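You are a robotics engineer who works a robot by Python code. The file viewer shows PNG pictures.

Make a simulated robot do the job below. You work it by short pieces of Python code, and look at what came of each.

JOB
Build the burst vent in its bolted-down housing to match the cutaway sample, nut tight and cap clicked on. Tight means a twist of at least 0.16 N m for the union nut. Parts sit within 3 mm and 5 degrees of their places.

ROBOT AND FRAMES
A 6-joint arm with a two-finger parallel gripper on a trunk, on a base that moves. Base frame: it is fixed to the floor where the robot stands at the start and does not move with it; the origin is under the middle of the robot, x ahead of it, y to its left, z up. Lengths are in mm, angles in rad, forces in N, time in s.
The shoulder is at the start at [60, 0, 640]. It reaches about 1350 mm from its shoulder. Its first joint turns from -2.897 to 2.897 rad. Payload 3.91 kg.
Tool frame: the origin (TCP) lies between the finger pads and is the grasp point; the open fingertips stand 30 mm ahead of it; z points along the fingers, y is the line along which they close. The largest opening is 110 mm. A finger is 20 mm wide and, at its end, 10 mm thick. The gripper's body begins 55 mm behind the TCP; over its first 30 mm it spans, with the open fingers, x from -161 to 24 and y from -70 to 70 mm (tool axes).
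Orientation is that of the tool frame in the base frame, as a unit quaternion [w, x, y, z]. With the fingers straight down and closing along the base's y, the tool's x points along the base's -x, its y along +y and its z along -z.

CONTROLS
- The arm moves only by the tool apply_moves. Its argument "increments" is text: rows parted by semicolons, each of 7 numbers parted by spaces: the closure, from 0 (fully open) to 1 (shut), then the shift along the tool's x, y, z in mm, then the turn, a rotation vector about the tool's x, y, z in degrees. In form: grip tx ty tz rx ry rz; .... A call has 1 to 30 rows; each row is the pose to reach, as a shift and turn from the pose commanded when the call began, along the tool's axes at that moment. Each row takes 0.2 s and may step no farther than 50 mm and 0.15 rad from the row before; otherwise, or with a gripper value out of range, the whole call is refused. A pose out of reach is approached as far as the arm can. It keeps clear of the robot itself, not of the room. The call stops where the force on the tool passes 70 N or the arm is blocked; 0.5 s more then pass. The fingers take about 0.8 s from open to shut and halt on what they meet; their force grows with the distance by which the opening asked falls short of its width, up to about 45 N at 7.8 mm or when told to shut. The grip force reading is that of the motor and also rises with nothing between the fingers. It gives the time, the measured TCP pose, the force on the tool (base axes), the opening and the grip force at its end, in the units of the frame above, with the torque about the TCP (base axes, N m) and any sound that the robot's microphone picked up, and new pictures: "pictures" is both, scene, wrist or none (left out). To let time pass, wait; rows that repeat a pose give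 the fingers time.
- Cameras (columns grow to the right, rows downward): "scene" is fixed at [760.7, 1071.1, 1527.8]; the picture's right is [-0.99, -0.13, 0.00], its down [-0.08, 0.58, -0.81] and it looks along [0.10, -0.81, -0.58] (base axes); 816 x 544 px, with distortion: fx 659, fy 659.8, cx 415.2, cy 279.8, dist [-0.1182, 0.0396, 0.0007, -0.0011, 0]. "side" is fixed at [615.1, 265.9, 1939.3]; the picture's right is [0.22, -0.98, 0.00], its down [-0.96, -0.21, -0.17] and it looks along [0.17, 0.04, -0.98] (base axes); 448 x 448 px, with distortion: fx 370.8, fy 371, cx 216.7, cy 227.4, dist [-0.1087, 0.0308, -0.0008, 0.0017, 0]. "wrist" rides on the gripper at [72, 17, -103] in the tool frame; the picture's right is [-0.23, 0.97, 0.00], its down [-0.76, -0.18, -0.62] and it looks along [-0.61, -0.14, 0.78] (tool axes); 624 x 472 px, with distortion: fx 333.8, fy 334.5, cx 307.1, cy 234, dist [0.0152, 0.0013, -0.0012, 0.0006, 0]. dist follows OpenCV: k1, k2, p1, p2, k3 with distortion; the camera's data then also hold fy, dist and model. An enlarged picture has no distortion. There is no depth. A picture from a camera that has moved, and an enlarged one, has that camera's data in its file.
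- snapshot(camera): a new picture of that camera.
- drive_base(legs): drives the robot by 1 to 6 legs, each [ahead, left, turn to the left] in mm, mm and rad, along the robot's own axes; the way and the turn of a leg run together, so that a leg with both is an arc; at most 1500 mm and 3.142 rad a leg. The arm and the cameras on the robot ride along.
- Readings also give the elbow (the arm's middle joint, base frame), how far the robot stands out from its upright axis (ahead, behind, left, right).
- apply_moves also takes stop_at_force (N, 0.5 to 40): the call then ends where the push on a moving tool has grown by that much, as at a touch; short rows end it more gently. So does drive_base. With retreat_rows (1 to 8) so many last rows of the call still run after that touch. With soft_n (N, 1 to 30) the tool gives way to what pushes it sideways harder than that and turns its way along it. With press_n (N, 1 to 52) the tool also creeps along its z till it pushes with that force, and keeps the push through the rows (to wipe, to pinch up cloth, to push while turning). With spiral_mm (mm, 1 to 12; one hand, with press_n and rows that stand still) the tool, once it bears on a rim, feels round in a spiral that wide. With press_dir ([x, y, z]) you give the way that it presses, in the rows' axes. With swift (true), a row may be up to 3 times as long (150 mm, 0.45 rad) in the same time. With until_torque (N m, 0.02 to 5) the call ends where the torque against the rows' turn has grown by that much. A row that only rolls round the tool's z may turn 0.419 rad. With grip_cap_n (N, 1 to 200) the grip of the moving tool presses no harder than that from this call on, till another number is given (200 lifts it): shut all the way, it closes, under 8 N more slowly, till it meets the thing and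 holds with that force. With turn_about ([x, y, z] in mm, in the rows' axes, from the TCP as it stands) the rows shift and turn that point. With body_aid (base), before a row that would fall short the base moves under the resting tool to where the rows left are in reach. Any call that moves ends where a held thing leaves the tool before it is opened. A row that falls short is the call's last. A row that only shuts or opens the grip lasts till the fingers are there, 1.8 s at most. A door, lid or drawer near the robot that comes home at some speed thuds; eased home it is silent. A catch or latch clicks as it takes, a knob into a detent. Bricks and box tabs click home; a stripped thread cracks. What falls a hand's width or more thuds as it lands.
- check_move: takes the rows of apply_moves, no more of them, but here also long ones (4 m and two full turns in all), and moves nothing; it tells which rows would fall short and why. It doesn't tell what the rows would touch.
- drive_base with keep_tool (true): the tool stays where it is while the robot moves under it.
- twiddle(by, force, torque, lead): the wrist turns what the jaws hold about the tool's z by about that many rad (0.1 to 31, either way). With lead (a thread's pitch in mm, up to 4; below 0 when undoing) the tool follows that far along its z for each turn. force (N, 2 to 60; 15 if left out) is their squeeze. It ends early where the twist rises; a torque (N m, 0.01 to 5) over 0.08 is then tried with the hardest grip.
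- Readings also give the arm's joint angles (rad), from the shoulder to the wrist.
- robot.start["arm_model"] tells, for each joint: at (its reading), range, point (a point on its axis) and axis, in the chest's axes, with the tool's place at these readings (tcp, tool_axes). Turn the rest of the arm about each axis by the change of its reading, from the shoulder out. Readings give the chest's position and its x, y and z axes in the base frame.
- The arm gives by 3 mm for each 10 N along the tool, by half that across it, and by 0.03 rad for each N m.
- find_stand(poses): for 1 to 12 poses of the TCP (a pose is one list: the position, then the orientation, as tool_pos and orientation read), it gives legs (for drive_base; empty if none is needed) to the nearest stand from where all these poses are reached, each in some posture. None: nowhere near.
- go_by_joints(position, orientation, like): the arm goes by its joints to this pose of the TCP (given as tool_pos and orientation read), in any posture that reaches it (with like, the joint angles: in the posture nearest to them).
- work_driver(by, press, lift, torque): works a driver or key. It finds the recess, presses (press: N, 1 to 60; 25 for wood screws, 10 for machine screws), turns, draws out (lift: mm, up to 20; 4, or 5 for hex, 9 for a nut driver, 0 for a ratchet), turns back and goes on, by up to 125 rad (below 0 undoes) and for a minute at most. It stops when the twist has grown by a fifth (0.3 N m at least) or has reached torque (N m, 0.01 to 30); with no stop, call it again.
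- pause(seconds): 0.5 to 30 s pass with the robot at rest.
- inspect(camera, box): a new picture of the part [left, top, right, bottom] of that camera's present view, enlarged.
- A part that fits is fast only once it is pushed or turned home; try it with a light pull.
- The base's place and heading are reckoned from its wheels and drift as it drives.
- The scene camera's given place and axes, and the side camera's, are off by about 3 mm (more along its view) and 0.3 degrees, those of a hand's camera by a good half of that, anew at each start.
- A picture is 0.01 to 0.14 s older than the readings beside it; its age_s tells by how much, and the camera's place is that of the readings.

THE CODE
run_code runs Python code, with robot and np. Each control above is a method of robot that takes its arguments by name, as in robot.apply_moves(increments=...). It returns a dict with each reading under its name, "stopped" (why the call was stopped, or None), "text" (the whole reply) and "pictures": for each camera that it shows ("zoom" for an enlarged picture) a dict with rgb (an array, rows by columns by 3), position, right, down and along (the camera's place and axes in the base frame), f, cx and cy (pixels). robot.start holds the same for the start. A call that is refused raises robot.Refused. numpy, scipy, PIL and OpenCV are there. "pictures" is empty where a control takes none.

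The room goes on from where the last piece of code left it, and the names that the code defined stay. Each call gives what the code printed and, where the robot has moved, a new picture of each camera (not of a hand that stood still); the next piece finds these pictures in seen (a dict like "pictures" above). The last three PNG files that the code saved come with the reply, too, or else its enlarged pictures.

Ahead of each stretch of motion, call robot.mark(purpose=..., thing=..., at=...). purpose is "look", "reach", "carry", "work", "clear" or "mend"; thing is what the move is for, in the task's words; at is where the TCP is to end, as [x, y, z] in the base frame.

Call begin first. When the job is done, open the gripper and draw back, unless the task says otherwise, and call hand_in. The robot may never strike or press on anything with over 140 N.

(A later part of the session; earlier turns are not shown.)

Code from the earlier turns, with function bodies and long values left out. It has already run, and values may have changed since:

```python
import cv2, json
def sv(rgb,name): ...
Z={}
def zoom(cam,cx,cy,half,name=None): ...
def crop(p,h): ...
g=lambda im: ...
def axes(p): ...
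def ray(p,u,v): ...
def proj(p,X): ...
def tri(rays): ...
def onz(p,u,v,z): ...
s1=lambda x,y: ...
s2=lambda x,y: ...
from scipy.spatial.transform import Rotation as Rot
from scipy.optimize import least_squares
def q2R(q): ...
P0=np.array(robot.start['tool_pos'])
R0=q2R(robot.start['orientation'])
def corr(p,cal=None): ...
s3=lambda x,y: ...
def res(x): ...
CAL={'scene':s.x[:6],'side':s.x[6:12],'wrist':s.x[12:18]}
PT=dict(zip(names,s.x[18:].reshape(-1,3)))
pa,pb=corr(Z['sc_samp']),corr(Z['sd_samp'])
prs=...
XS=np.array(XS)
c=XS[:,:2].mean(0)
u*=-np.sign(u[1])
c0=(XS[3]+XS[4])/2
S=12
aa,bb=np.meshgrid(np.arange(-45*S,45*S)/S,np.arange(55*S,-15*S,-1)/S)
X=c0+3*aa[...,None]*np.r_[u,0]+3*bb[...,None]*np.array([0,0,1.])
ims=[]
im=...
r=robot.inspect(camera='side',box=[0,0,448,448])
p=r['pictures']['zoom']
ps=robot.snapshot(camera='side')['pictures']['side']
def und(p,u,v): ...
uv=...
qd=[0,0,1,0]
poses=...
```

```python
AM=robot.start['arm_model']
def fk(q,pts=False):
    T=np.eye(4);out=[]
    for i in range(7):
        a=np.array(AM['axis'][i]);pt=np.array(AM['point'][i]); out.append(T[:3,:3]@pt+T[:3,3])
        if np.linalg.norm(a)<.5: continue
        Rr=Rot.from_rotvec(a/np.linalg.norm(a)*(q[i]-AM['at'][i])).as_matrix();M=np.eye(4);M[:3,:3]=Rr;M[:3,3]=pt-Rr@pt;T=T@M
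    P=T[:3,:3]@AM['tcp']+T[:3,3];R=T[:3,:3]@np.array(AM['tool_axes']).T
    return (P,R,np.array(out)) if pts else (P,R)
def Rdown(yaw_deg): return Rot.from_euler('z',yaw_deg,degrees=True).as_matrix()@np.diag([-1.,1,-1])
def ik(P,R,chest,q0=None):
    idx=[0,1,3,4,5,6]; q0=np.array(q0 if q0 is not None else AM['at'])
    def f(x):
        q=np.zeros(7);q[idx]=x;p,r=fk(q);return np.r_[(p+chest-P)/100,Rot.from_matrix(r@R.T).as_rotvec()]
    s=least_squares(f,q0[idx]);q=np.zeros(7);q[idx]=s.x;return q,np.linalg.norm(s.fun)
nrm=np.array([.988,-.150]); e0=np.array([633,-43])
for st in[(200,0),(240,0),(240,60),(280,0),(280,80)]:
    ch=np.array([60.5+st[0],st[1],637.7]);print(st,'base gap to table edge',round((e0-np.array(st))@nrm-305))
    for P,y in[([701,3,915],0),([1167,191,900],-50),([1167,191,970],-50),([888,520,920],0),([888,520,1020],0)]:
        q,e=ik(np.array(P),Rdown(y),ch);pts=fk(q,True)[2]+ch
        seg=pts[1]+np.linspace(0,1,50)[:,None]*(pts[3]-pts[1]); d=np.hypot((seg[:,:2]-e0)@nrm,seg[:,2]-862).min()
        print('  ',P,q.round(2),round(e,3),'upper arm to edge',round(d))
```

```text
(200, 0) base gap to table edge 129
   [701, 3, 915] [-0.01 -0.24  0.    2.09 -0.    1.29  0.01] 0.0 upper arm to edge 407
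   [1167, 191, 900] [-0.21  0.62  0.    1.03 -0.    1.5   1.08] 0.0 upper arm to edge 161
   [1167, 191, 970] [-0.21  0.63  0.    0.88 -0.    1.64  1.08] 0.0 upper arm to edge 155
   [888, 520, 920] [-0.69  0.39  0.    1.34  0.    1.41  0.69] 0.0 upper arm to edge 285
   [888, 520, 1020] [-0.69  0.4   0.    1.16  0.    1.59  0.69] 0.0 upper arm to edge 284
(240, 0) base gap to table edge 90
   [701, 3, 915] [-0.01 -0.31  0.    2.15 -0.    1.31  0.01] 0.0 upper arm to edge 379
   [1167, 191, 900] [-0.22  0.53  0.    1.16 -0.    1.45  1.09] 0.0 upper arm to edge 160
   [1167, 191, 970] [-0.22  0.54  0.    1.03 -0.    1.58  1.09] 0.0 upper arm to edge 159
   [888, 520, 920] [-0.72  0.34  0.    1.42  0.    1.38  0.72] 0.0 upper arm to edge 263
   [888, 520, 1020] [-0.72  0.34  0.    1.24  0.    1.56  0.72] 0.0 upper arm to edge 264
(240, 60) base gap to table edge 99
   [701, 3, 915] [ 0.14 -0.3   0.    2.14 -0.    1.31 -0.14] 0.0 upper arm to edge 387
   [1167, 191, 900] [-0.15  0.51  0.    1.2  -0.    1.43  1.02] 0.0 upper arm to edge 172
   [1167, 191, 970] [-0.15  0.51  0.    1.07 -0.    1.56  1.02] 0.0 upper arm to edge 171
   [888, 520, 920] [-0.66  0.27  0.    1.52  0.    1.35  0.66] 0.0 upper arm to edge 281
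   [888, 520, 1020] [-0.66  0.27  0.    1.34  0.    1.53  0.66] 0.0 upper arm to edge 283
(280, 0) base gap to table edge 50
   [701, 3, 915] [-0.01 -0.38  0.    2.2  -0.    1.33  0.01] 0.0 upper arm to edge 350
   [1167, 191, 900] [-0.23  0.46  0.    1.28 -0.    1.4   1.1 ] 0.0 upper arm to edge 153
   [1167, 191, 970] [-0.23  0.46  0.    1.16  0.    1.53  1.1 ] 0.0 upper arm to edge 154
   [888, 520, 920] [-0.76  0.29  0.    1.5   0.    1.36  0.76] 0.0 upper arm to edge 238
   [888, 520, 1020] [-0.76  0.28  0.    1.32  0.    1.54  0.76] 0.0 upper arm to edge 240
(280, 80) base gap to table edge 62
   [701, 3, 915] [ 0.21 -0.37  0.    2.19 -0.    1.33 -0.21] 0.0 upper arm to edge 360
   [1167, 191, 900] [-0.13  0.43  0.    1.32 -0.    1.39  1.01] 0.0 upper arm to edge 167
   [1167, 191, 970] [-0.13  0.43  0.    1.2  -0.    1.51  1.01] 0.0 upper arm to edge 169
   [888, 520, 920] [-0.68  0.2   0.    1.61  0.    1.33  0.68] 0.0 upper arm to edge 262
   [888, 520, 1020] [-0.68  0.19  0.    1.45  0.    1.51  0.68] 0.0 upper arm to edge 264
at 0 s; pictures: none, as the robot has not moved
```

```python
def rowstr(gr,P,R,Pc,Rc):
    t=Rc.T@(np.array(P,float)-Pc); rv=np.degrees(Rot.from_matrix(Rc.T@R).as_rotvec())
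    return '%.4f %.2f %.2f %.2f %.3f %.3f %.3f'%(gr,*t,*rv)
for P,y in[([1167,191,900],-50),([1167,191,980],-50),([1167,191,980],0),([701,3,915],0),([888,520,920],0)]:
    print(P,robot.check_move(increments=rowstr(0,np.array(P)-[240,0,0],Rdown(y),P0,R0))['text'])
    print('   ',robot.find_stand(poses=[P+qd])['text'])
```

```text
[1167, 191, 900] every row is in reach
    legs: [[375.0, 150.0, 0.0]]
[1167, 191, 980] every row is in reach
    legs: [[375.0, 150.0, 0.0]]
[1167, 191, 980] every row is in reach
    legs: [[375.0, 150.0, 0.0]]
[701, 3, 915] every row is in reach
    legs: []
[888, 520, 920] every row is in reach
    legs: [[150.0, 150.0, 0.0]]
at 0 s; pictures: scene, wrist, side
```

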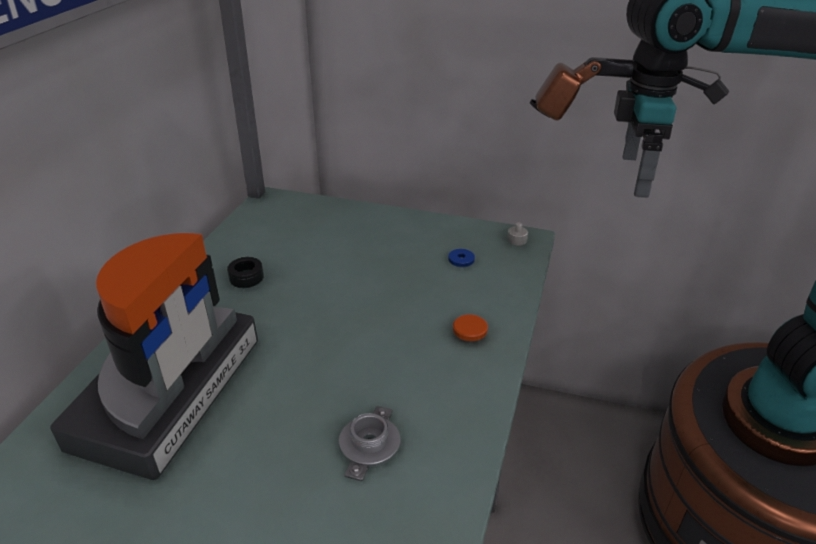

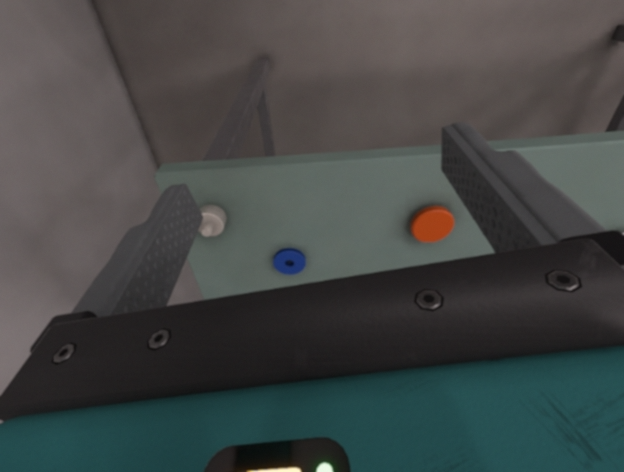

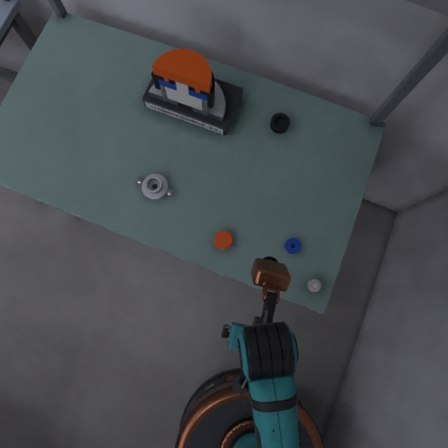

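```python
robot.mark(purpose='reach',thing='white plug',at=[777,169,1123])
L=robot.drive_base(legs=[[230,0,0]]); print(L['text'])
```

```text
clock: 1.8
tool_pos: [779.7, 166.4, 1124.4]
orientation: [0.0, 0.004, 1.0, 0.0]
wrist_force: [-0.7, -0.2, 0.2]
wrist_torque: [0.01, -0.05, 0.02]
width: 110.0
grip_force: 0.1
joint angles: [-0.337, -0.127, 0.0, 1.604, 0.0, 1.663, 0.337]
elbow: [266.7, -9.8, 1233.6]
robot x, y, heading: [236.3, -1.9, -0.008]
stands out: [708.0, 305.0, 305.0, 305.0]
chest position: [295.2, -1.2, 640.0]
chest axes: [[1.0, -0.0046, -0.002], [0.0046, 1.0, -0.0004], [0.002, 0.0004, 1.0]]
at 2 s; pictures: scene, wrist, side
```

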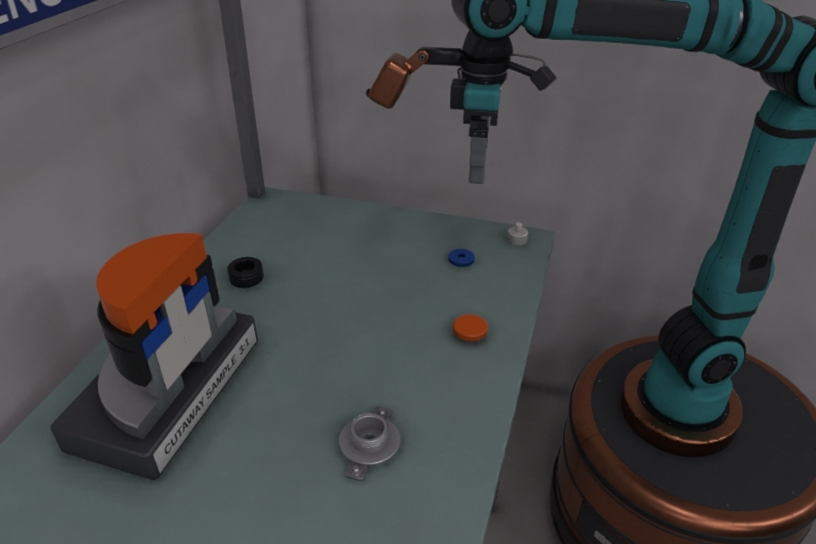

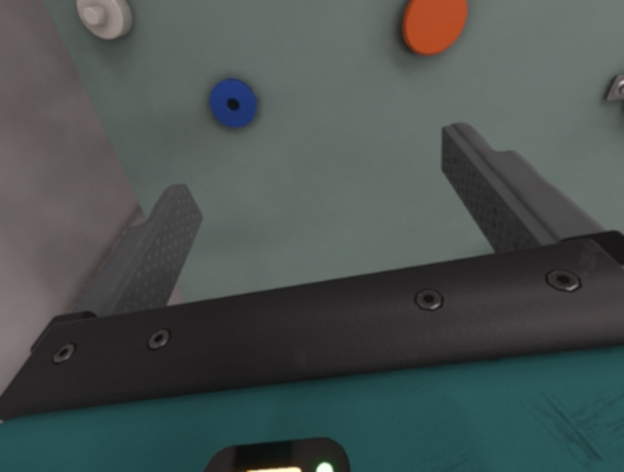

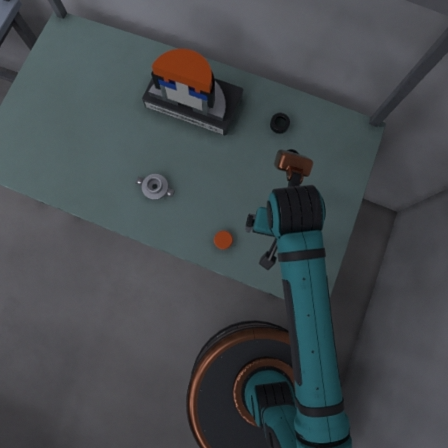

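```python
def zm(cam,X,half,name,post=True):
    # enlarged picture centred on the 3D point X
    p=robot.snapshot(camera=cam)['pictures'][cam]; p['cam']=cam
    q=corr(p); Y=axes(q)@(np.array(X,float)-q['position'])
    K=np.array([[p['f'],0,p['cx']],[0,p['fy'],p['cy']],[0,0,1]])
    uv=cv2.projectPoints(Y[None],np.zeros(3),np.zeros(3),K,np.array(p['dist']))[0][0,0]
    H,W=p['rgb'].shape[:2]; a=W/H
    u=np.clip(uv[0],half*a+.5,W-half*a-.5); v=np.clip(uv[1],half,H-half)
    z=zoom(cam,u,v,half,name); z['cam']=cam; z['post']=post; z['P']=np.array(L['tool_pos']); z['q']=L['orientation']; return z
PROF={'plug':[(17.8,0),(18.6,.8),(18.6,20.5),(17.8,21.3)],'stem':[(6,36.5),(5.2,37.3)],
'disc':[(23.2,0),(24,.8),(24,8.2),(23.2,9)],
'cap':[(26,6),(27,7),(27,16),(25,18)],
'nut':[(29,0),(29.8,.8),(29.8,24.9),(29,25.7)],
'flange':[(39.2,0),(40,.8),(40,7.2),(39.2,8)],'rim':[(23.2,30),(24,29.2)]}
TH=np.linspace(0,2*np.pi,360,endpoint=False)
def mpts(prof,C,R=None,dr=0):
    X=np.vstack([np.c_[(r+dr)*np.cos(TH),(r+dr)*np.sin(TH),np.full(len(TH),z)] for r,z in prof])
    return (X if R is None else X@R.T)+C
from scipy.ndimage import map_coordinates,gaussian_filter
def edges(p,uv,w,nd=72,ang=None):
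    im=gaussian_filter(np.sqrt(p['rgb'].astype(float))*16,(.8,.8,0)); out=[]
    for a in np.arange(nd)*360/nd:
        if ang and not any((a-lo)%360<=(hi-lo) for lo,hi in ang): continue
        n=np.array([np.cos(np.radians(a)),np.sin(np.radians(a))]); s=uv[np.argmax(uv@n)]; t=np.arange(-w,w+.01,.25); tt=np.array([-n[1],n[0]])
        Q=s+t[:,None]*n
        if Q.min()<3 or Q[:,0].max()>im.shape[1]-4 or Q[:,1].max()>im.shape[0]-4: continue
        v=np.mean([[map_coordinates(im[...,c],[(Q+o*tt)[:,1],(Q+o*tt)[:,0]],order=1) for c in range(3)] for o in(-1.5,0,1.5)],0)
        gr=gaussian_filter(np.linalg.norm(np.gradient(v,axis=1),axis=0),2); i=np.argmax(gr)
        if 2<i<len(t)-3 and gr[i]>0.35: out.append(np.r_[Q[i],n])
    return np.array(out).reshape(-1,4)
def eres(E,uv): return (E[:,:2]*E[:,2:]).sum(1)-(uv@E[:,2:].T).max(0)
def fit1(k,prof,C,ws=(25,8,4),ang=None,free=3):
    p=corr(Z[k]); C=np.array(C,float)
    for w in ws:
        E=edges(p,proj(p,mpts(prof,C)),w,ang=ang)
        s=least_squares(lambda x:eres(E,proj(p,mpts(prof,np.r_[x,C[free:]]))),C[:free],loss='cauchy',f_scale=max(.7,w/8)); C=np.r_[s.x,C[free:]]
    ok=np.abs(s.fun)<2
    return C,E[ok],np.sqrt(np.mean(s.fun[ok]**2))
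def draw(k,Es,size=450,pad=30):
    E=np.vstack(Es); im=g(Z[k]['rgb']); c=(E[:,:2].max(0)+E[:,:2].min(0))/2; h=(E[:,:2].max(0)-E[:,:2].min(0)).max()/2+pad; s=size/(2*h)
    M=np.array([[s,0,size/2-s*c[0]],[0,s,size/2-s*c[1]]]); im=cv2.warpAffine(im,M,(size,size),flags=cv2.INTER_CUBIC)
    for e in E: cv2.circle(im,tuple(int(round(t)) for t in M@np.r_[e[:2],1]),1,(255,255,0),-1)
    return im
POS={'plug':np.r_[PT['plugtop'][:2],862],'disc':np.r_[PT['disc'][:2],862],'cap':np.r_[PT['cap'][:2],862],'nut':np.r_[PT['nut'][:2],862],'hous':np.r_[PT['hous'][:2],862]}
for k in('plug','disc','cap'): zm('wrist',POS[k]+[0,0,10],45,'w1_'+k)
zm('scene',np.array(L['tool_pos']),50,'sc_fing1')
EO=[];ims=[]
for pre in('sc','sd','w0','w1'):
    for k in POS:
        key=pre+'_'+k
        if key not in Z: continue
        pf='flange' if k=='hous' else k
        C,E,e=fit1(key,PROF[pf],POS[k],ws=(30,10,4) if pre=='w1' else (6,3)); print(key,C.round(1),len(E),round(e,2)); EO.append((key,k,pf,E)); ims.append(draw(key,[E],300,15))
sv(np.vstack([np.hstack(ims[i:i+4]) for i in range(0,16,4)]),'a.png'); sv(g(Z['sc_fing1']['rgb']),'b.png')
```

```text
sc_plug [700.3 -14.5 851.6] 68 0.3
sc_disc [801.5  77.  858.5] 72 0.24
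sc_cap [773.6 272.9 852.6] 72 0.51
sc_nut [1168.1  189.6  862.1] 70 0.72
sc_hous [888.4 517.7 859. ] 59 0.67
sd_plug [ 7.023e+02 -6.000e-01  8.491e+02] 72 0.14
sd_disc [802.6  80.9 854.2] 72 0.28
sd_cap [774.7 284.5 852.8] 72 0.36
sd_nut [1170.4  190.9  857.3] 70 0.39
sd_hous [893.8 526.1 839.6] 65 0.88
w0_plug [ 7.047e+02 -6.000e-01  8.558e+02] 53 0.32
w0_disc [803.4  81.2 858.9] 72 0.3
w0_cap [776.8 285.2 857.4] 72 0.62
w1_plug [700.7  -2.9 857. ] 45 0.26
w1_disc [801.2  78.9 860.2] 66 0.27
w1_cap [781.1 293.3 827. ] 36 0.8
at 2 s; pictures: a.png, b.png
```

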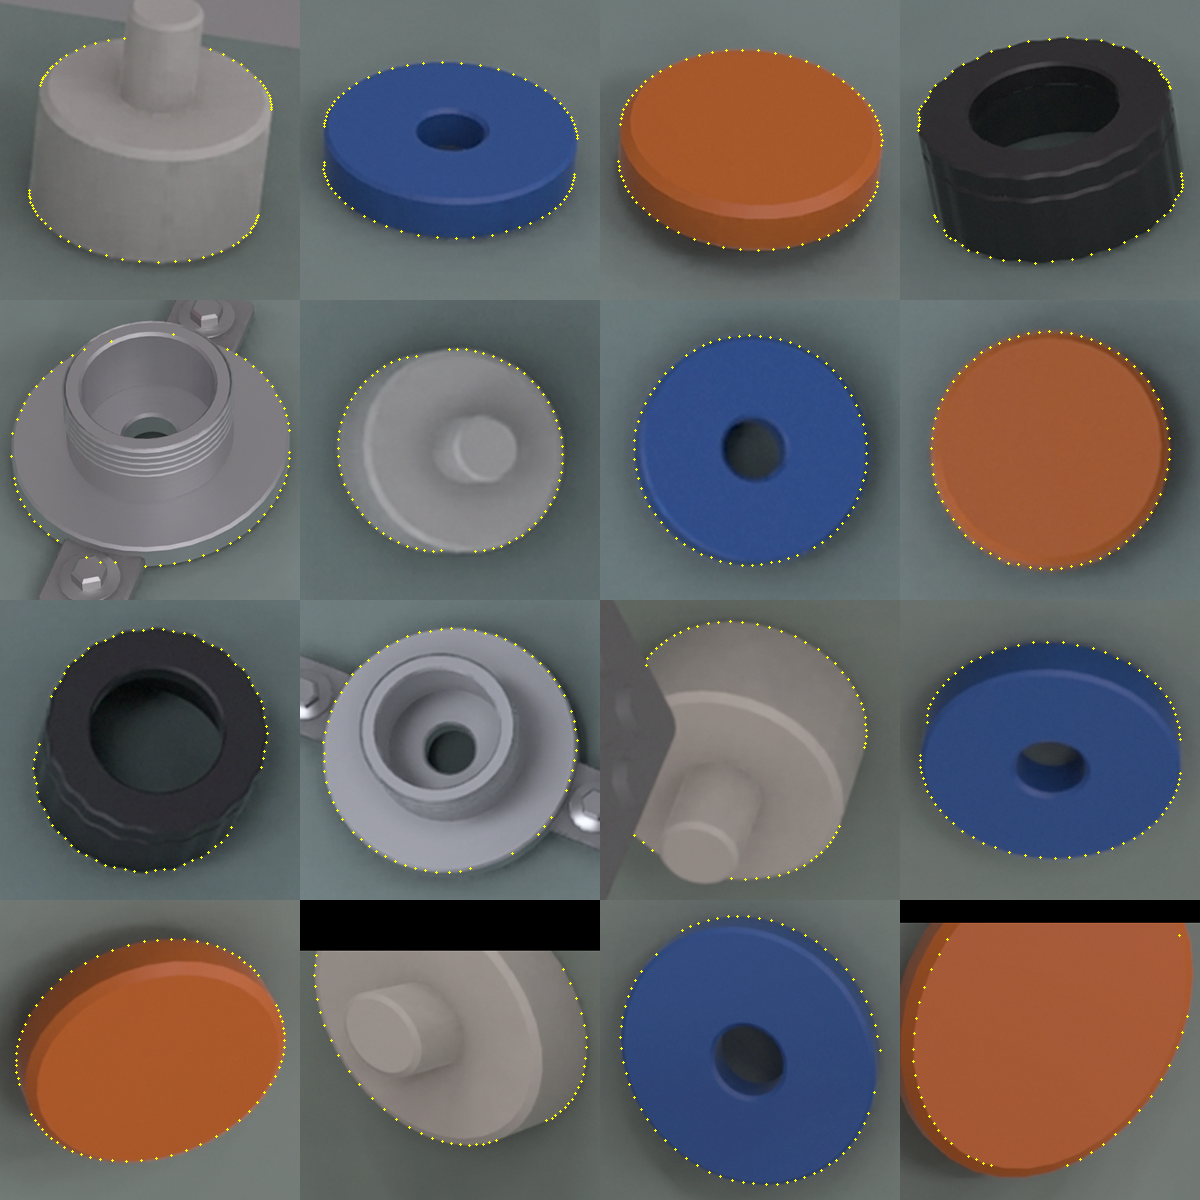

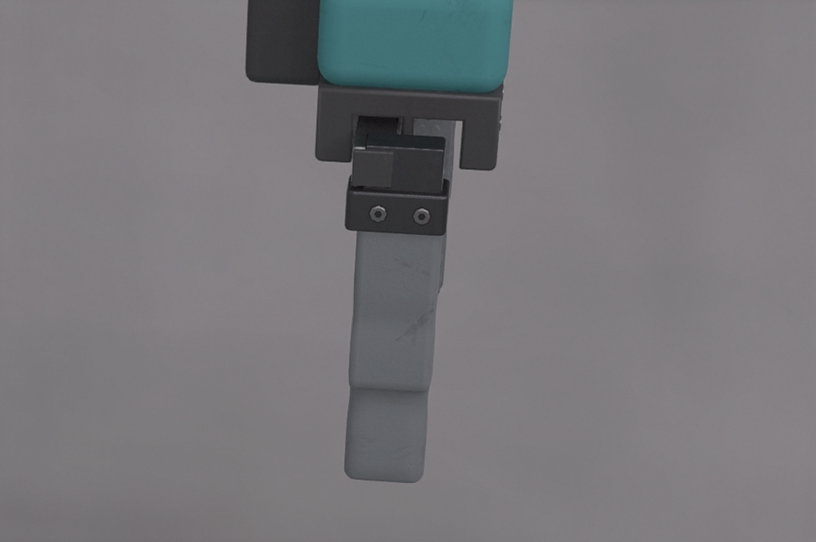

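```python
EO=[e for e in EO if e[0]!='w1_cap']
from scipy.special import comb
CMD={'P':np.array(L['tool_pos'],float),'R':q2R(L['orientation']),'g':0.0}
gw=lambda w:float(np.clip(1-w/110,0,1))
def bez(ctrl,n=400):
    c=np.array(ctrl,float);m=len(c)-1;t=np.linspace(0,1,n)[:,None]
    return sum(comb(m,i)*t**i*(1-t)**(m-i)*c[i] for i in range(m+1))
def plan(ctrl,R=None,grip=None,vmax=44,nmin=3,gspan=(0,1),rspan=(0,1),curve=None):
    B=bez([CMD['P']]+list(ctrl)) if curve is None else curve; s=np.r_[0,np.cumsum(np.linalg.norm(np.diff(B,axis=0),axis=1))]
    R=CMD['R'] if R is None else R; rv=Rot.from_matrix(CMD['R'].T@R).as_rotvec(); g1=CMD['g'] if grip is None else grip
    for n in range(nmin,31):
        t=(np.arange(n)+.5)/n; v=np.minimum(1,np.minimum(t,1-t)/.3); v=np.sin(v*np.pi/2); u=np.cumsum(v)/v.sum()
        ur=np.clip((u-rspan[0])/(rspan[1]-rspan[0]),0,1)
        if np.diff(np.r_[0,u]).max()*s[-1]<=vmax and np.diff(np.r_[0,ur]).max()*np.linalg.norm(rv)<=.14: break
    out=[]
    for a,b in zip(u,ur):
        P=np.array([np.interp(a*s[-1],s,B[:,i]) for i in range(3)])
        out.append((CMD['g']+(g1-CMD['g'])*np.clip((a-gspan[0])/(gspan[1]-gspan[0]),0,1),P,CMD['R']@Rot.from_rotvec(rv*b).as_matrix()))
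    return out
def brief(r): print('\n'.join(l for l in r['text'].split('\n') if not l.startswith(('elbow','stands','chest','robot x'))))
def run(rows,**kw):
    global L
    kw.setdefault('pictures','none')
    L=robot.apply_moves(increments='; '.join(rowstr(a,P,R,CMD['P'],CMD['R']) for a,P,R in rows),**kw)
    CMD['g'],CMD['P'],CMD['R']=rows[-1][0],np.array(rows[-1][1],float),rows[-1][2]
    if L['stopped'] or any(k in kw for k in('press_n','soft_n')): CMD['P']=np.array(L['tool_pos'],float)
    brief(L); print('stopped:',L['stopped'],'| cmd',CMD['P'].round(1)); return L
T=np.array([700,0,955.])
robot.mark(purpose='reach',thing='white plug',at=list(T))
run(plan([[710,10,1060],T+[0,0,50],T],R=Rdown(0),grip=gw(46)))
```

```text
clock: 4.5
tool_pos: [701.0, 1.3, 955.6]
orientation: [0.0, -0.002, 1.0, 0.0]
wrist_force: [-0.2, 0.6, 0.6]
wrist_torque: [0.0, -0.01, 0.02]
width: 45.9
grip_force: 0.2
joint angles: [-0.009, -0.316, 0.0, 2.075, 0.0, 1.382, 0.0]
joints allow a turn about the tool's z of: [2.967, -2.967]
stopped: None | cmd [700.   0. 955.]
at 5 s; pictures: scene, wrist, side
```

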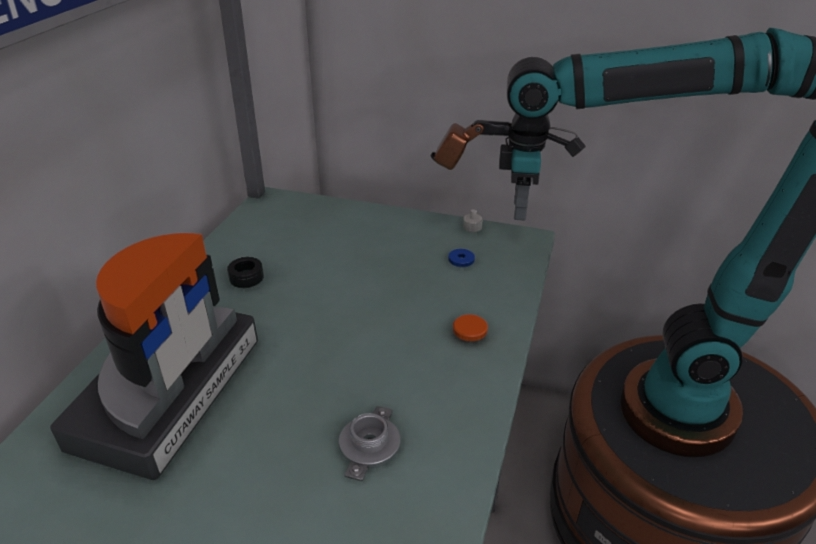

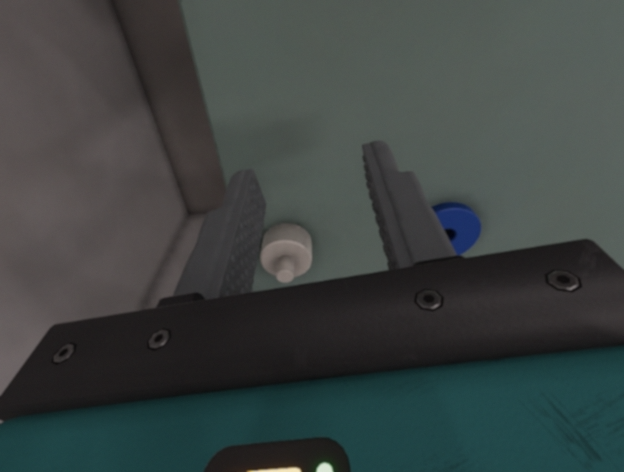

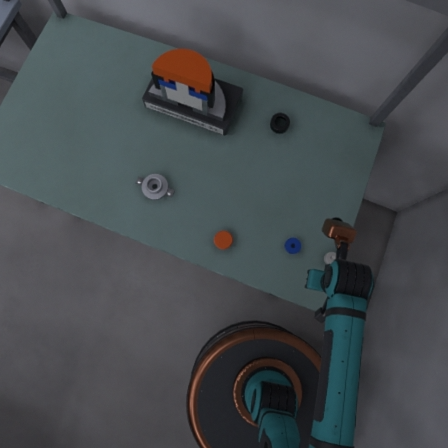

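```python
ps=seen['scene']; ps['cam']='scene'
X=onz(corr(ps),*und(ps,473,223),874); print(X)
POS['plug0']=POS['plug'].copy(); EO=[(a,'plug0' if b=='plug' else b,c,d) for a,b,c,d in EO]
POS['plug']=np.r_[X[:2],861.5]
ims=[]
for cam,key in(('scene','sc2_plug'),('side','sd2_plug'),('wrist','w2_plug')):
    zm(cam,POS['plug']+[0,0,15],45 if cam!='side' else 37,key)
    try:
        C,E,e=fit1(key,PROF['plug'],POS['plug'],ws=(25,10,4) if cam=='wrist' else (10,4),free=3 if cam=='wrist' else 2); print(key,C.round(1),len(E),e); ims.append(draw(key,[E],450,60))
        if cam!='side': EO.append((key,'plug','plug',E))
    except Exception as ex: print(ex)
sv(np.hstack(ims),'a.png')
for k in('disc','cap','nut','hous'):
    zm('scene',POS[k]+[0,0,12],45,'tmp'); pf='flange' if k=='hous' else k
    print(k,fit1('tmp',PROF[pf],POS[k],ws=(8,3),free=2)[0].round(1),fit1('sc_'+k,PROF[pf],POS[k],ws=(8,3),free=2)[0].round(1))
zm('scene',np.array(L['tool_pos']),45,'sc_fing2'); sv(g(Z['sc_fing2']['rgb']),'b.png')
p=zoom('wrist',312,185,70,'w2_f'); p['cam']='wrist'; p['P']=np.array(L['tool_pos']); sv(g(cv2.resize(p['rgb'],None,fx=2,fy=2,interpolation=cv2.INTER_CUBIC)),'c.png')
```

```text
[787.22931945 -29.93563597 874.        ]
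sc2_plug [788.  -34.7 861.5] 67 1.0867990219529773
sd2_plug [788.  -33.2 861.5] 45 0.6570455475039988
w2_plug [789.8 -35.2 858. ] 66 0.48622601184932535
disc [801.3  82.1 862. ] [801.3  82.2 862. ]
cap [773.5 283.5 862. ] [773.4 283.5 862. ]
nut [1168.2  189.3  862. ] [1168.1  189.4  862. ]
hous [887.9 519.9 862. ] [887.9 520.1 862. ]
at 5 s; pictures: a.png, b.png, c.png
```

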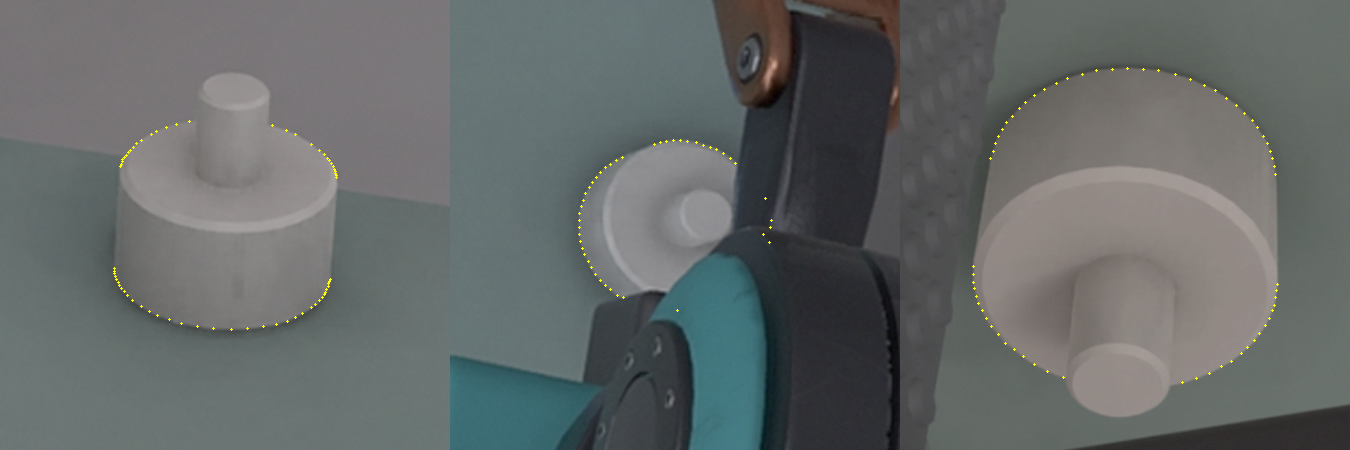

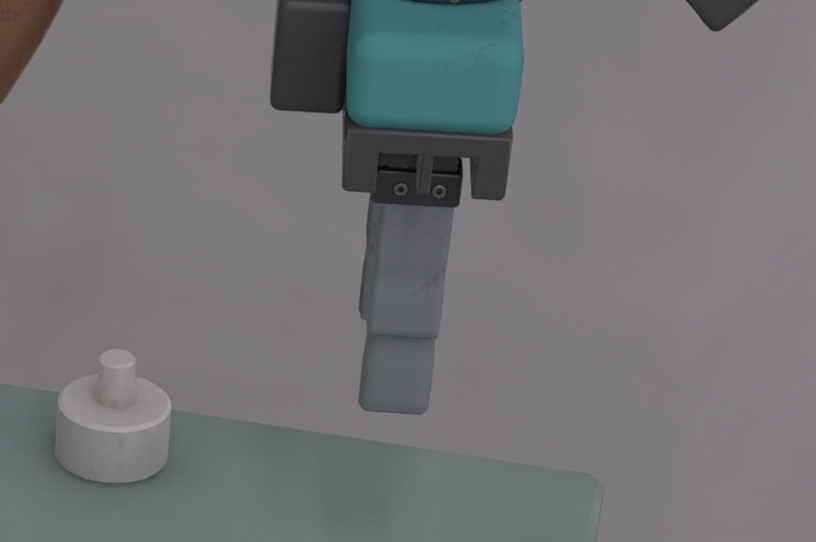

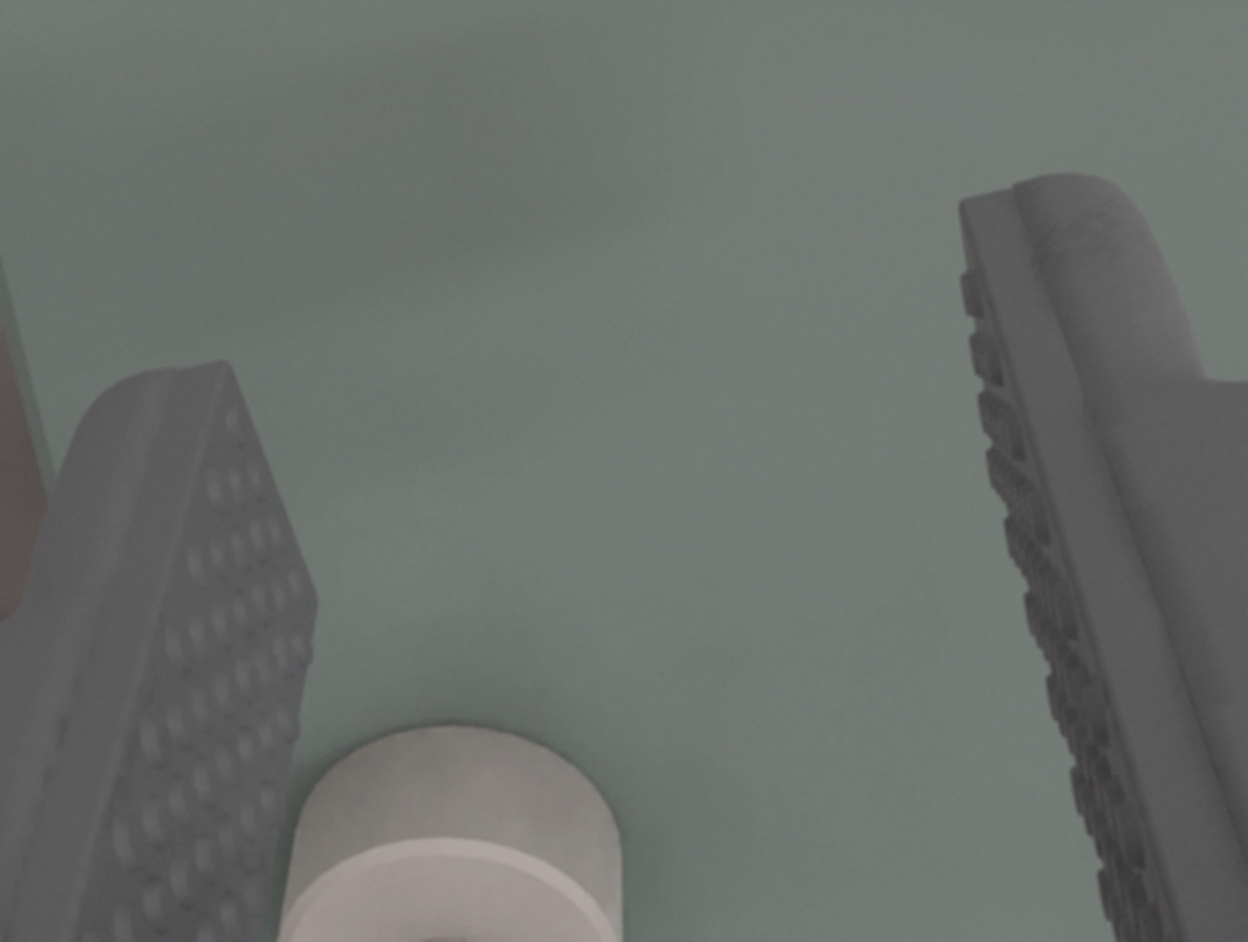

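```python
# nominal wrist camera in the tool frame
tl=[(Z['w0_full'],P0,R0)]+[(Z[k],Z[k]['P'],q2R(Z[k]['q'])) for k in('w1_disc','w2_plug')]
for p,P,R in tl: print((R.T@(p['position']-P)).round(2),(axes(p)@R).round(4).tolist())
CT=np.mean([R.T@(p['position']-P) for p,P,R in tl],0); AT=Rot.from_matrix([axes(p)@R for p,P,R in tl]).mean().as_matrix()
def intool(p):
    q=dict(p); q['position']=CT; q['right'],q['down'],q['along']=AT; return q
def toolpose(p):
    R=axes(p).T@AT; return p['position']-R@CT,R
FO=[('w0_fl',110,-1,1,(314,105)),('w0_fl',110,-1,-1,(420,310)),('w0_fr',110,1,1,(235,99)),('w0_fr',110,1,-1,(232,355)),
('w2_f',45.9,-1,1,(113.7,178.7)),('w2_f',45.9,-1,-1,(159.3,298.7)),('w2_f',45.9,1,1,(478.7,99.3))]
KN=[(P0,R0,[0,-55.8,29.5],'sc_fing0',(335,278)),(P0,R0,[0,64,29],'sc_fing0',(395,471)),
(Z['sc_fing1']['P'],q2R(Z['sc_fing1']['q']),[0,64,29],'sc_fing1',(384,481)),(Z['sc_fing2']['P'],q2R(Z['sc_fing2']['q']),[0,32,29],'sc_fing2',(393.5,413))]
PF=['plug','disc','cap','nut','flange','rim']
def odo(p,o):
    Rz=Rot.from_euler('z',o[3],degrees=True).as_matrix(); q=dict(p); c=np.array([236,0,0.])
    q['position']=Rz@(p['position']-c)+c+o[:3]; q['right'],q['down'],q['along']=axes(p)@Rz.T; return q
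ODO=np.zeros(4); corr0=corr
def corr(p,cal=None,o=None):
    q=corr0(p,cal)
    return q if (p['cam']=='wrist' and p.get('post')) else odo(q,ODO if o is None else o)
def BA(show=True):
    global CAL,ODO,TZ,DR
    nm=list(POS); keys=sorted({e[0] for e in EO}); 
    x0=np.r_[CAL['scene'],CAL['side'],CAL['wrist'],ODO,0.8,9.8,29.5,np.zeros(len(PF)),861,np.ravel([POS[k][:2] for k in nm])]
    def f(x,det=False):
        cal={'scene':x[:6],'side':x[6:12],'wrist':x[12:18]};o=x[18:22];fg=x[22:25];dr=dict(zip(PF,x[25:31]));tz=x[31];xy=dict(zip(nm,x[32:].reshape(-1,2)))
        r=[x[:6]/[2,2,4,.2,.2,.2],x[6:12]/[2,2,4,.2,.2,.2],x[12:18]/[1.2,1.2,2.5,.12,.12,.12],o/[3,3,.5,.3],(fg-[.8,9.8,29.5])/[.4,.3,.7],x[25:31]/.15]
        pc={k:corr(Z[k],cal,o) for k in keys}
        for k,n,pf,E in EO:
            e=eres(E,proj(pc[k],mpts(PROF[pf],np.r_[xy[n],tz],dr=dr[pf]))); r.append(e/5)
            if det: print(k,pf,round(np.sqrt(np.mean(e**2)),2),end='; ')
        for k,w,sy,sx,uv in FO:
            e=proj(corr0(intool(Z[k]),cal),np.array([sx*fg[1],sy*(w/2+fg[0]),fg[2]]))[0]-uv; r.append(e/2.5)
            if det: print(k,e.round(1),end='; ')
        for P,R,t,k,uv in KN:
            e=proj(corr0(Z[k],cal) if k=='sc_fing0' else corr(Z[k],cal,o),P+R@t)[0]-uv; r.append(e/[1.5,3])
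            if det: print(k,e.round(1),end='; ')
        return np.concatenate(r)
    s=least_squares(f,x0); x=s.x; sg=np.sqrt(np.diag(np.linalg.inv(s.jac.T@s.jac)))
    CAL={'scene':x[:6],'side':x[6:12],'wrist':x[12:18]};ODO=x[18:22];TZ=x[31];DR=dict(zip(PF,x[25:31]))
    for k,v in zip(nm,x[32:].reshape(-1,2)): POS[k]=np.r_[v,TZ]
    if show:
        f(x,True); print(); print(x[:18].reshape(3,6).round(2),'odo',ODO.round(2),'fg',x[22:25].round(2),'dr',x[25:31].round(2),'TZ',TZ.round(2),sg[31].round(2))
    for i,k in enumerate(nm): print(k,POS[k].round(2),sg[32+2*i:34+2*i].round(2))
BA()
```

```text
[  71.9   16.5 -103.2] [[-0.2274, 0.9738, 0.0006], [-0.7611, -0.1774, -0.624], [-0.6075, -0.1424, 0.7815]]
[  72.83   16.02 -104.2 ] [[-0.2235, 0.9747, 0.0023], [-0.762, -0.1733, -0.624], [-0.6078, -0.1412, 0.7815]]
[  70.93   17.08 -102.4 ] [[-0.2287, 0.9735, 0.0001], [-0.7625, -0.1791, -0.6217], [-0.6052, -0.1423, 0.7832]]
sc_plug plug 0.54; sc_disc disc 0.84; sc_cap cap 0.75; sc_nut nut 0.7; sc_hous flange 0.68; sd_plug plug 0.25; sd_disc disc 0.35; sd_cap cap 0.52; sd_nut nut 0.45; sd_hous flange 1.52; w0_plug plug 0.66; w0_disc disc 0.42; w0_cap cap 0.68; w1_plug plug 0.61; w1_disc disc 0.42; sc2_plug plug 1.52; w2_plug plug 0.85; w0_fl [-1.2 -0.7]; w0_fl [ 0.5 -1.1]; w0_fr [0.4 0.5]; w0_fr [-1.1 -1.7]; w2_f [ 0.7 -0. ]; w2_f [0.8 3.3]; w2_f [0.7 0.5]; sc_fing0 [-0.9  0.2]; sc_fing0 [ 0.7 -2.1]; sc_fing1 [-1.6  0.2]; sc_fing2 [ 0.6 -3.3]; 
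[[-1.42 -1.68 -3.72 -0.19  0.23 -0.31]
 [-0.18 -1.81 -0.34  0.27 -0.08  0.01]
 [-1.55  0.32  0.92 -0.12 -0.    0.07]] odo [-1.16 -1.06 -0.05 -0.16] fg [ 0.87  9.87 29.04] dr [-0.21 -0.05 -0.16 -0.01 -0.12 -0.  ] TZ 861.08 0.61
plug [786.96 -35.45 861.08] [0.41 0.22]
disc [800.55  78.3  861.08] [0.32 0.38]
cap [773.36 281.03 861.08] [0.48 0.49]
nut [1168.39  186.43  861.08] [0.91 1.05]
hous [888.82 517.58 861.08] [0.85 0.89]
plug0 [700.05  -1.49 861.08] [0.32 0.45]
at 5 s; pictures: none, as the robot has not moved
```

```python
for k in PF: PROF[k]=[(r+DR[k],z) for r,z in PROF[k]]
def fitT(k,prof,C,ws=(25,10,4),ang=None,tilt=False,fixz=False):
    # fit in the tool frame; C = the part's base centre in the tool frame
    p=corr0(intool(Z[k])); Ru=np.diag([-1.,1,-1]); x=np.r_[C,0,0].astype(float); fr=[0,1]+([] if fixz else [2])+([3,4] if tilt else [])
    def m(x): return proj(p,mpts(prof,x[:3],Rot.from_rotvec(np.radians([x[3],x[4],0])).as_matrix()@Ru))
    def put(y): z=x.copy(); z[fr]=y; return z
    for w in ws:
        E=edges(p,m(x),w,ang=ang); s=least_squares(lambda y:eres(E,m(put(y))),x[fr],loss='cauchy',f_scale=max(.7,w/8)); x=put(s.x)
    ok=np.abs(s.fun)<2
    return x,E[ok],np.sqrt(np.mean(s.fun[ok]**2))
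toT=lambda X:CMD['R'].T@(np.array(X)-CMD['P'])
toB=lambda t:CMD['P']+CMD['R']@np.array(t)[:3]
x,E,e=fitT('w2_plug',PROF['plug'],toT(POS['plug'])); print(x.round(2),toB(x).round(2),len(E),e)
T=np.r_[(toB(x)[:2]+POS['plug'][:2])/2,915.5]
robot.mark(purpose='reach',thing='white plug',at=list(T))
run(plan([np.r_[T[:2]-[20,-5],958],T+[0,0,30],T],grip=gw(34),vmax=25))
zm('wrist',POS['plug']+[0,0,15],70,'w3_plug')
x,E,e=fitT('w3_plug',PROF['plug'],toT(POS['plug'])); print(x.round(2),toB(x).round(2),len(E),e)
zm('scene',POS['plug']+[0,0,25],45,'sc3_plug')
sv(draw('w3_plug',[E],700,100),'a.png'); sv(g(Z['sc3_plug']['rgb']),'b.png'); print(toolpose(Z['w3_plug'])[0])
```

```text
[-85.84 -37.66  94.05   0.     0.  ] [785.84 -37.66 860.95] 66 0.5814000300780006
clock: 6.4
tool_pos: [785.4, -36.7, 914.2]
orientation: [-0.002, -0.001, 1.0, 0.002]
wrist_force: [0.3, 0.2, 0.5]
wrist_torque: [0.03, 0.02, 0.01]
width: 34.8
grip_force: 0.0
joint angles: [0.068, -0.154, 0.0, 2.012, 0.002, 1.286, -0.077]
joints allow a turn about the tool's z of: [2.967, -2.793]
stopped: None | cmd [786.4 -36.6 915.5]
[-0.64 -0.16 54.95  0.    0.  ] [787.05 -36.72 860.55] 61 0.43934088587623993
[786.11264597 -36.48563594 916.18052787]
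at 6 s; pictures: scene, wrist, side, a.png, b.png
```

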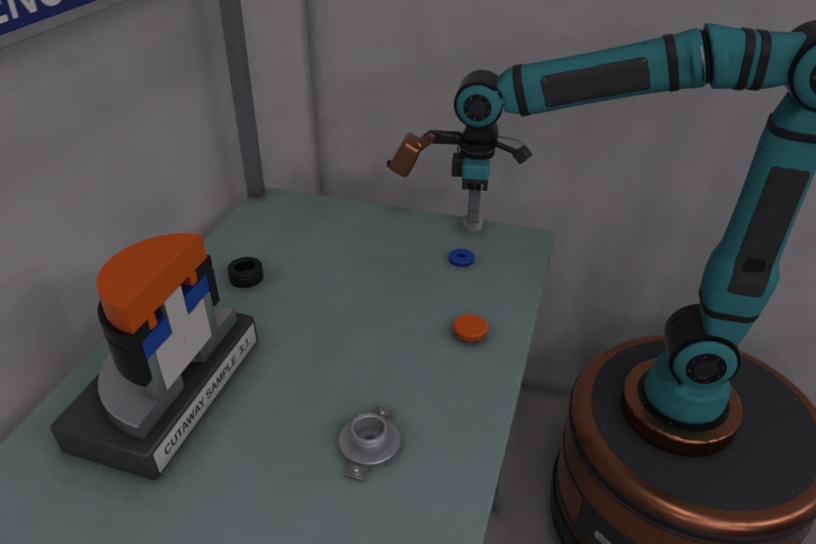

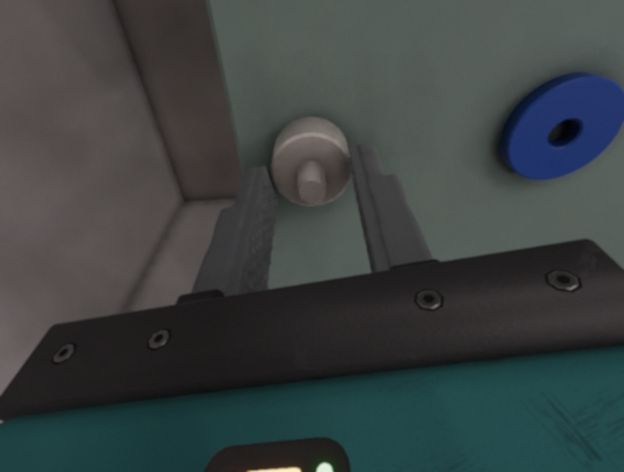

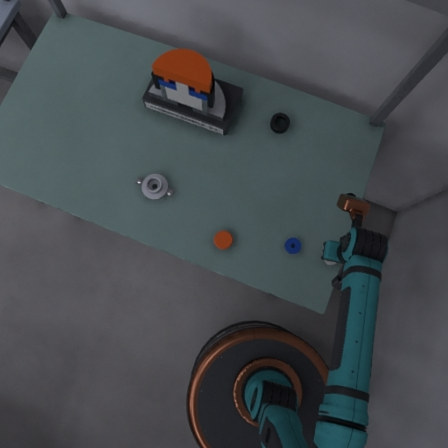

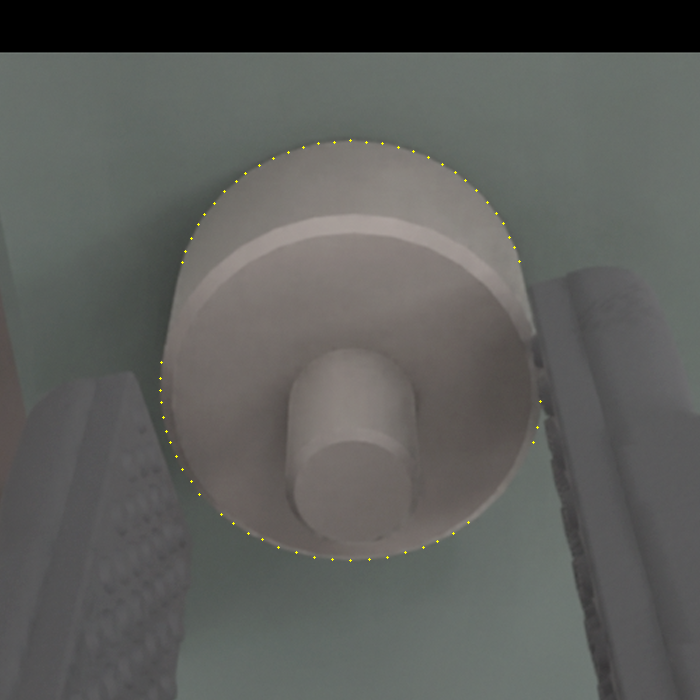

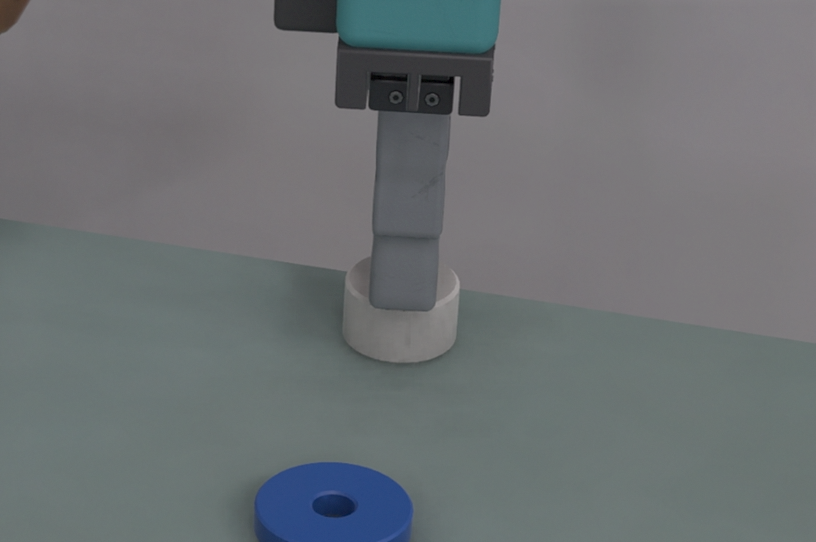

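```python
zm('wrist',POS['disc']+[0,0,5],70,'w3_disc')
xd,E,e=fitT('w3_disc',PROF['disc'],toT(POS['disc'])); print(xd.round(2),toB(xd).round(2),len(E),e); DISC=toB(xd)
T=CMD['P']+[.6,-.1,-1.2]
robot.mark(purpose='reach',thing='white plug',at=list(T))
run([(gw(24),T,CMD['R']),(1,T,CMD['R'])],grip_cap_n=30)
zm('wrist',POS['plug']+[0,0,15],70,'w4_plug')
x,E,e=fitT('w4_plug',PROF['plug'],[0,0,53.8],ws=(12,4)); print(x.round(2),toB(x).round(2),len(E),e)
sv(draw('w4_plug',[E],700,100),'a.png')
```

```text
[-14.26 114.94  54.55   0.     0.  ] [800.66  78.38 860.95] 60 0.27397338416020567
clock: 7.6
tool_pos: [788.2, -36.7, 915.2]
orientation: [0.0, -0.002, 1.0, 0.002]
wrist_force: [-0.2, -0.7, 0.6]
wrist_torque: [0.05, 0.02, 0.0]
width: 10.4
grip_force: 26.5
joint angles: [0.07, -0.152, 0.0, 2.012, 0.003, 1.281, -0.079]
joints allow a turn about the tool's z of: [2.967, -2.793]
stopped: None | cmd [787.  -36.7 914.3]
[ 0.6  -0.08 52.72  0.    0.  ] [786.4  -36.73 861.58] 44 0.5562351939502037
at 8 s; pictures: scene, wrist, side, a.png
```

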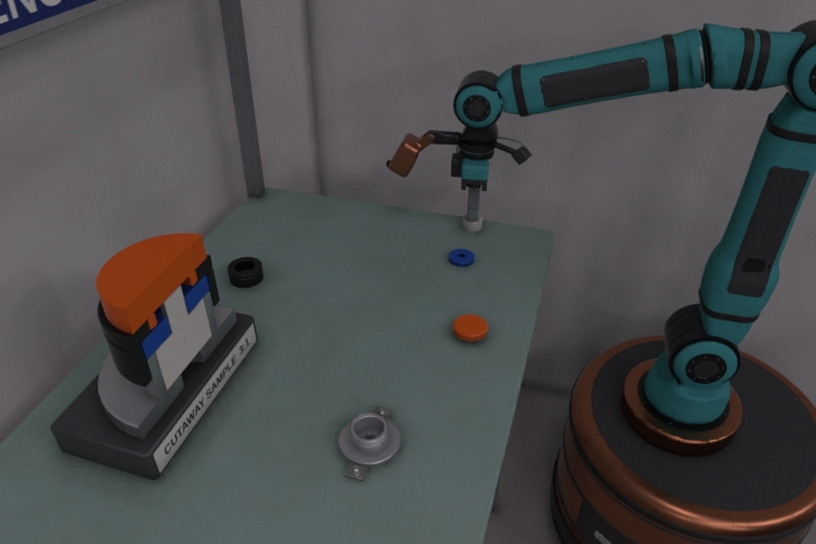

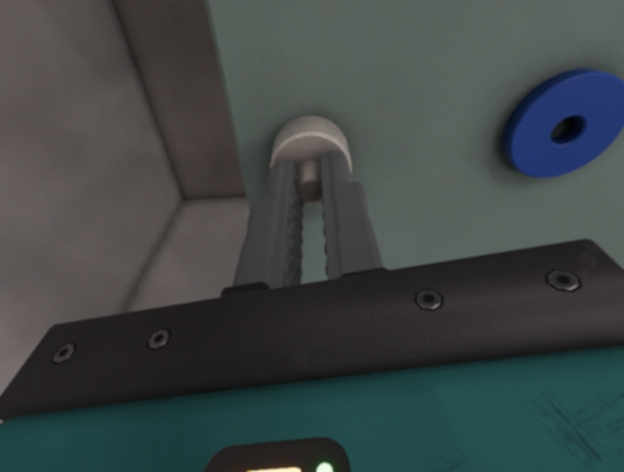

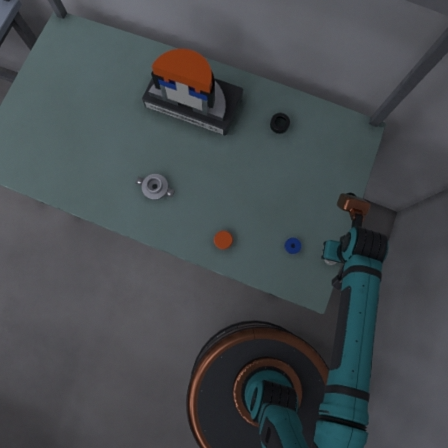

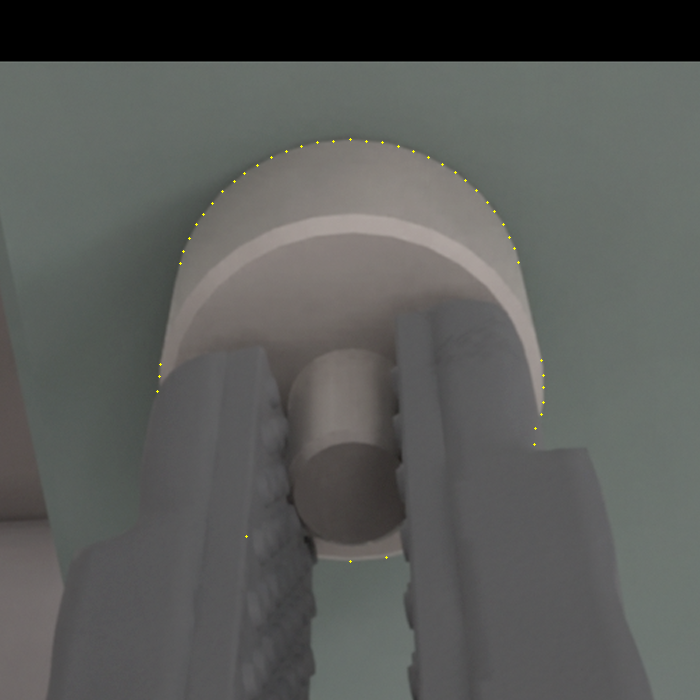

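```python
T=np.r_[POS['hous'][:2]+[0,-.5],972.]
robot.mark(purpose='carry',thing='white plug',at=list(T))
rows=plan([CMD['P']+[0,0,90],CMD['P']+[5,30,90],T+[-10,-60,40],T+[0,0,35],T]); print(len(rows),[r[1].round().tolist() for r in rows])
run(rows)
zm('wrist',POS['hous']+[0,0,30],90,'w5'); zm('scene',POS['hous']+[0,0,40],55,'sc5'); zm('side',POS['hous']+[0,0,40],37,'sd5')
x,E,e=fitT('w5',PROF['plug'],[0.3,0,53.3],ws=(8,3)); print('plug',x.round(2),toB(x).round(2),len(E),e)
xh,E2,e=fitT('w5',PROF['flange'],toT(POS['hous']),ws=(14,6,3)); print('flange',xh.round(2),toB(xh).round(2),len(E2),e)
sv(draw('w5',[E,E2],1000,40),'a.png'); sv(g(Z['sc5']['rgb']),'b.png'); print(toolpose(Z['w5'])[0])
```

```text
18 [[787.0, -37.0, 921.0], [787.0, -35.0, 939.0], [790.0, -20.0, 964.0], [796.0, 12.0, 980.0], [803.0, 53.0, 990.0], [811.0, 95.0, 995.0], [819.0, 138.0, 999.0], [827.0, 181.0, 1002.0], [835.0, 224.0, 1003.0], [843.0, 267.0, 1004.0], [851.0, 310.0, 1004.0], [859.0, 353.0, 1004.0], [867.0, 397.0, 1003.0], [875.0, 438.0, 1000.0], [881.0, 474.0, 996.0], [886.0, 502.0, 990.0], [889.0, 516.0, 978.0], [889.0, 517.0, 972.0]]
clock: 12.3
tool_pos: [885.5, 519.3, 971.8]
orientation: [0.0, -0.002, 1.0, 0.001]
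wrist_force: [-0.3, 0.3, -0.9]
wrist_torque: [-0.01, -0.01, -0.01]
width: 10.4
grip_force: 26.1
joint angles: [-0.724, 0.326, 0.0, 1.34, 0.002, 1.47, 0.716]
joints allow a turn about the tool's z of: [2.269, -3.665]
stopped: None | cmd [888.8 517.1 972. ]
plug [ 0.17 -0.15 54.27  0.    0.  ] [888.64 516.92 917.73] 42 0.6404724096013369
flange [ -1.98  -2.17 111.21   0.     0.  ] [890.8  514.91 860.79] 44 0.7828683548007692
[884.91325657 519.45714147 971.70425513]
at 12 s; pictures: scene, wrist, side, a.png, b.png
```

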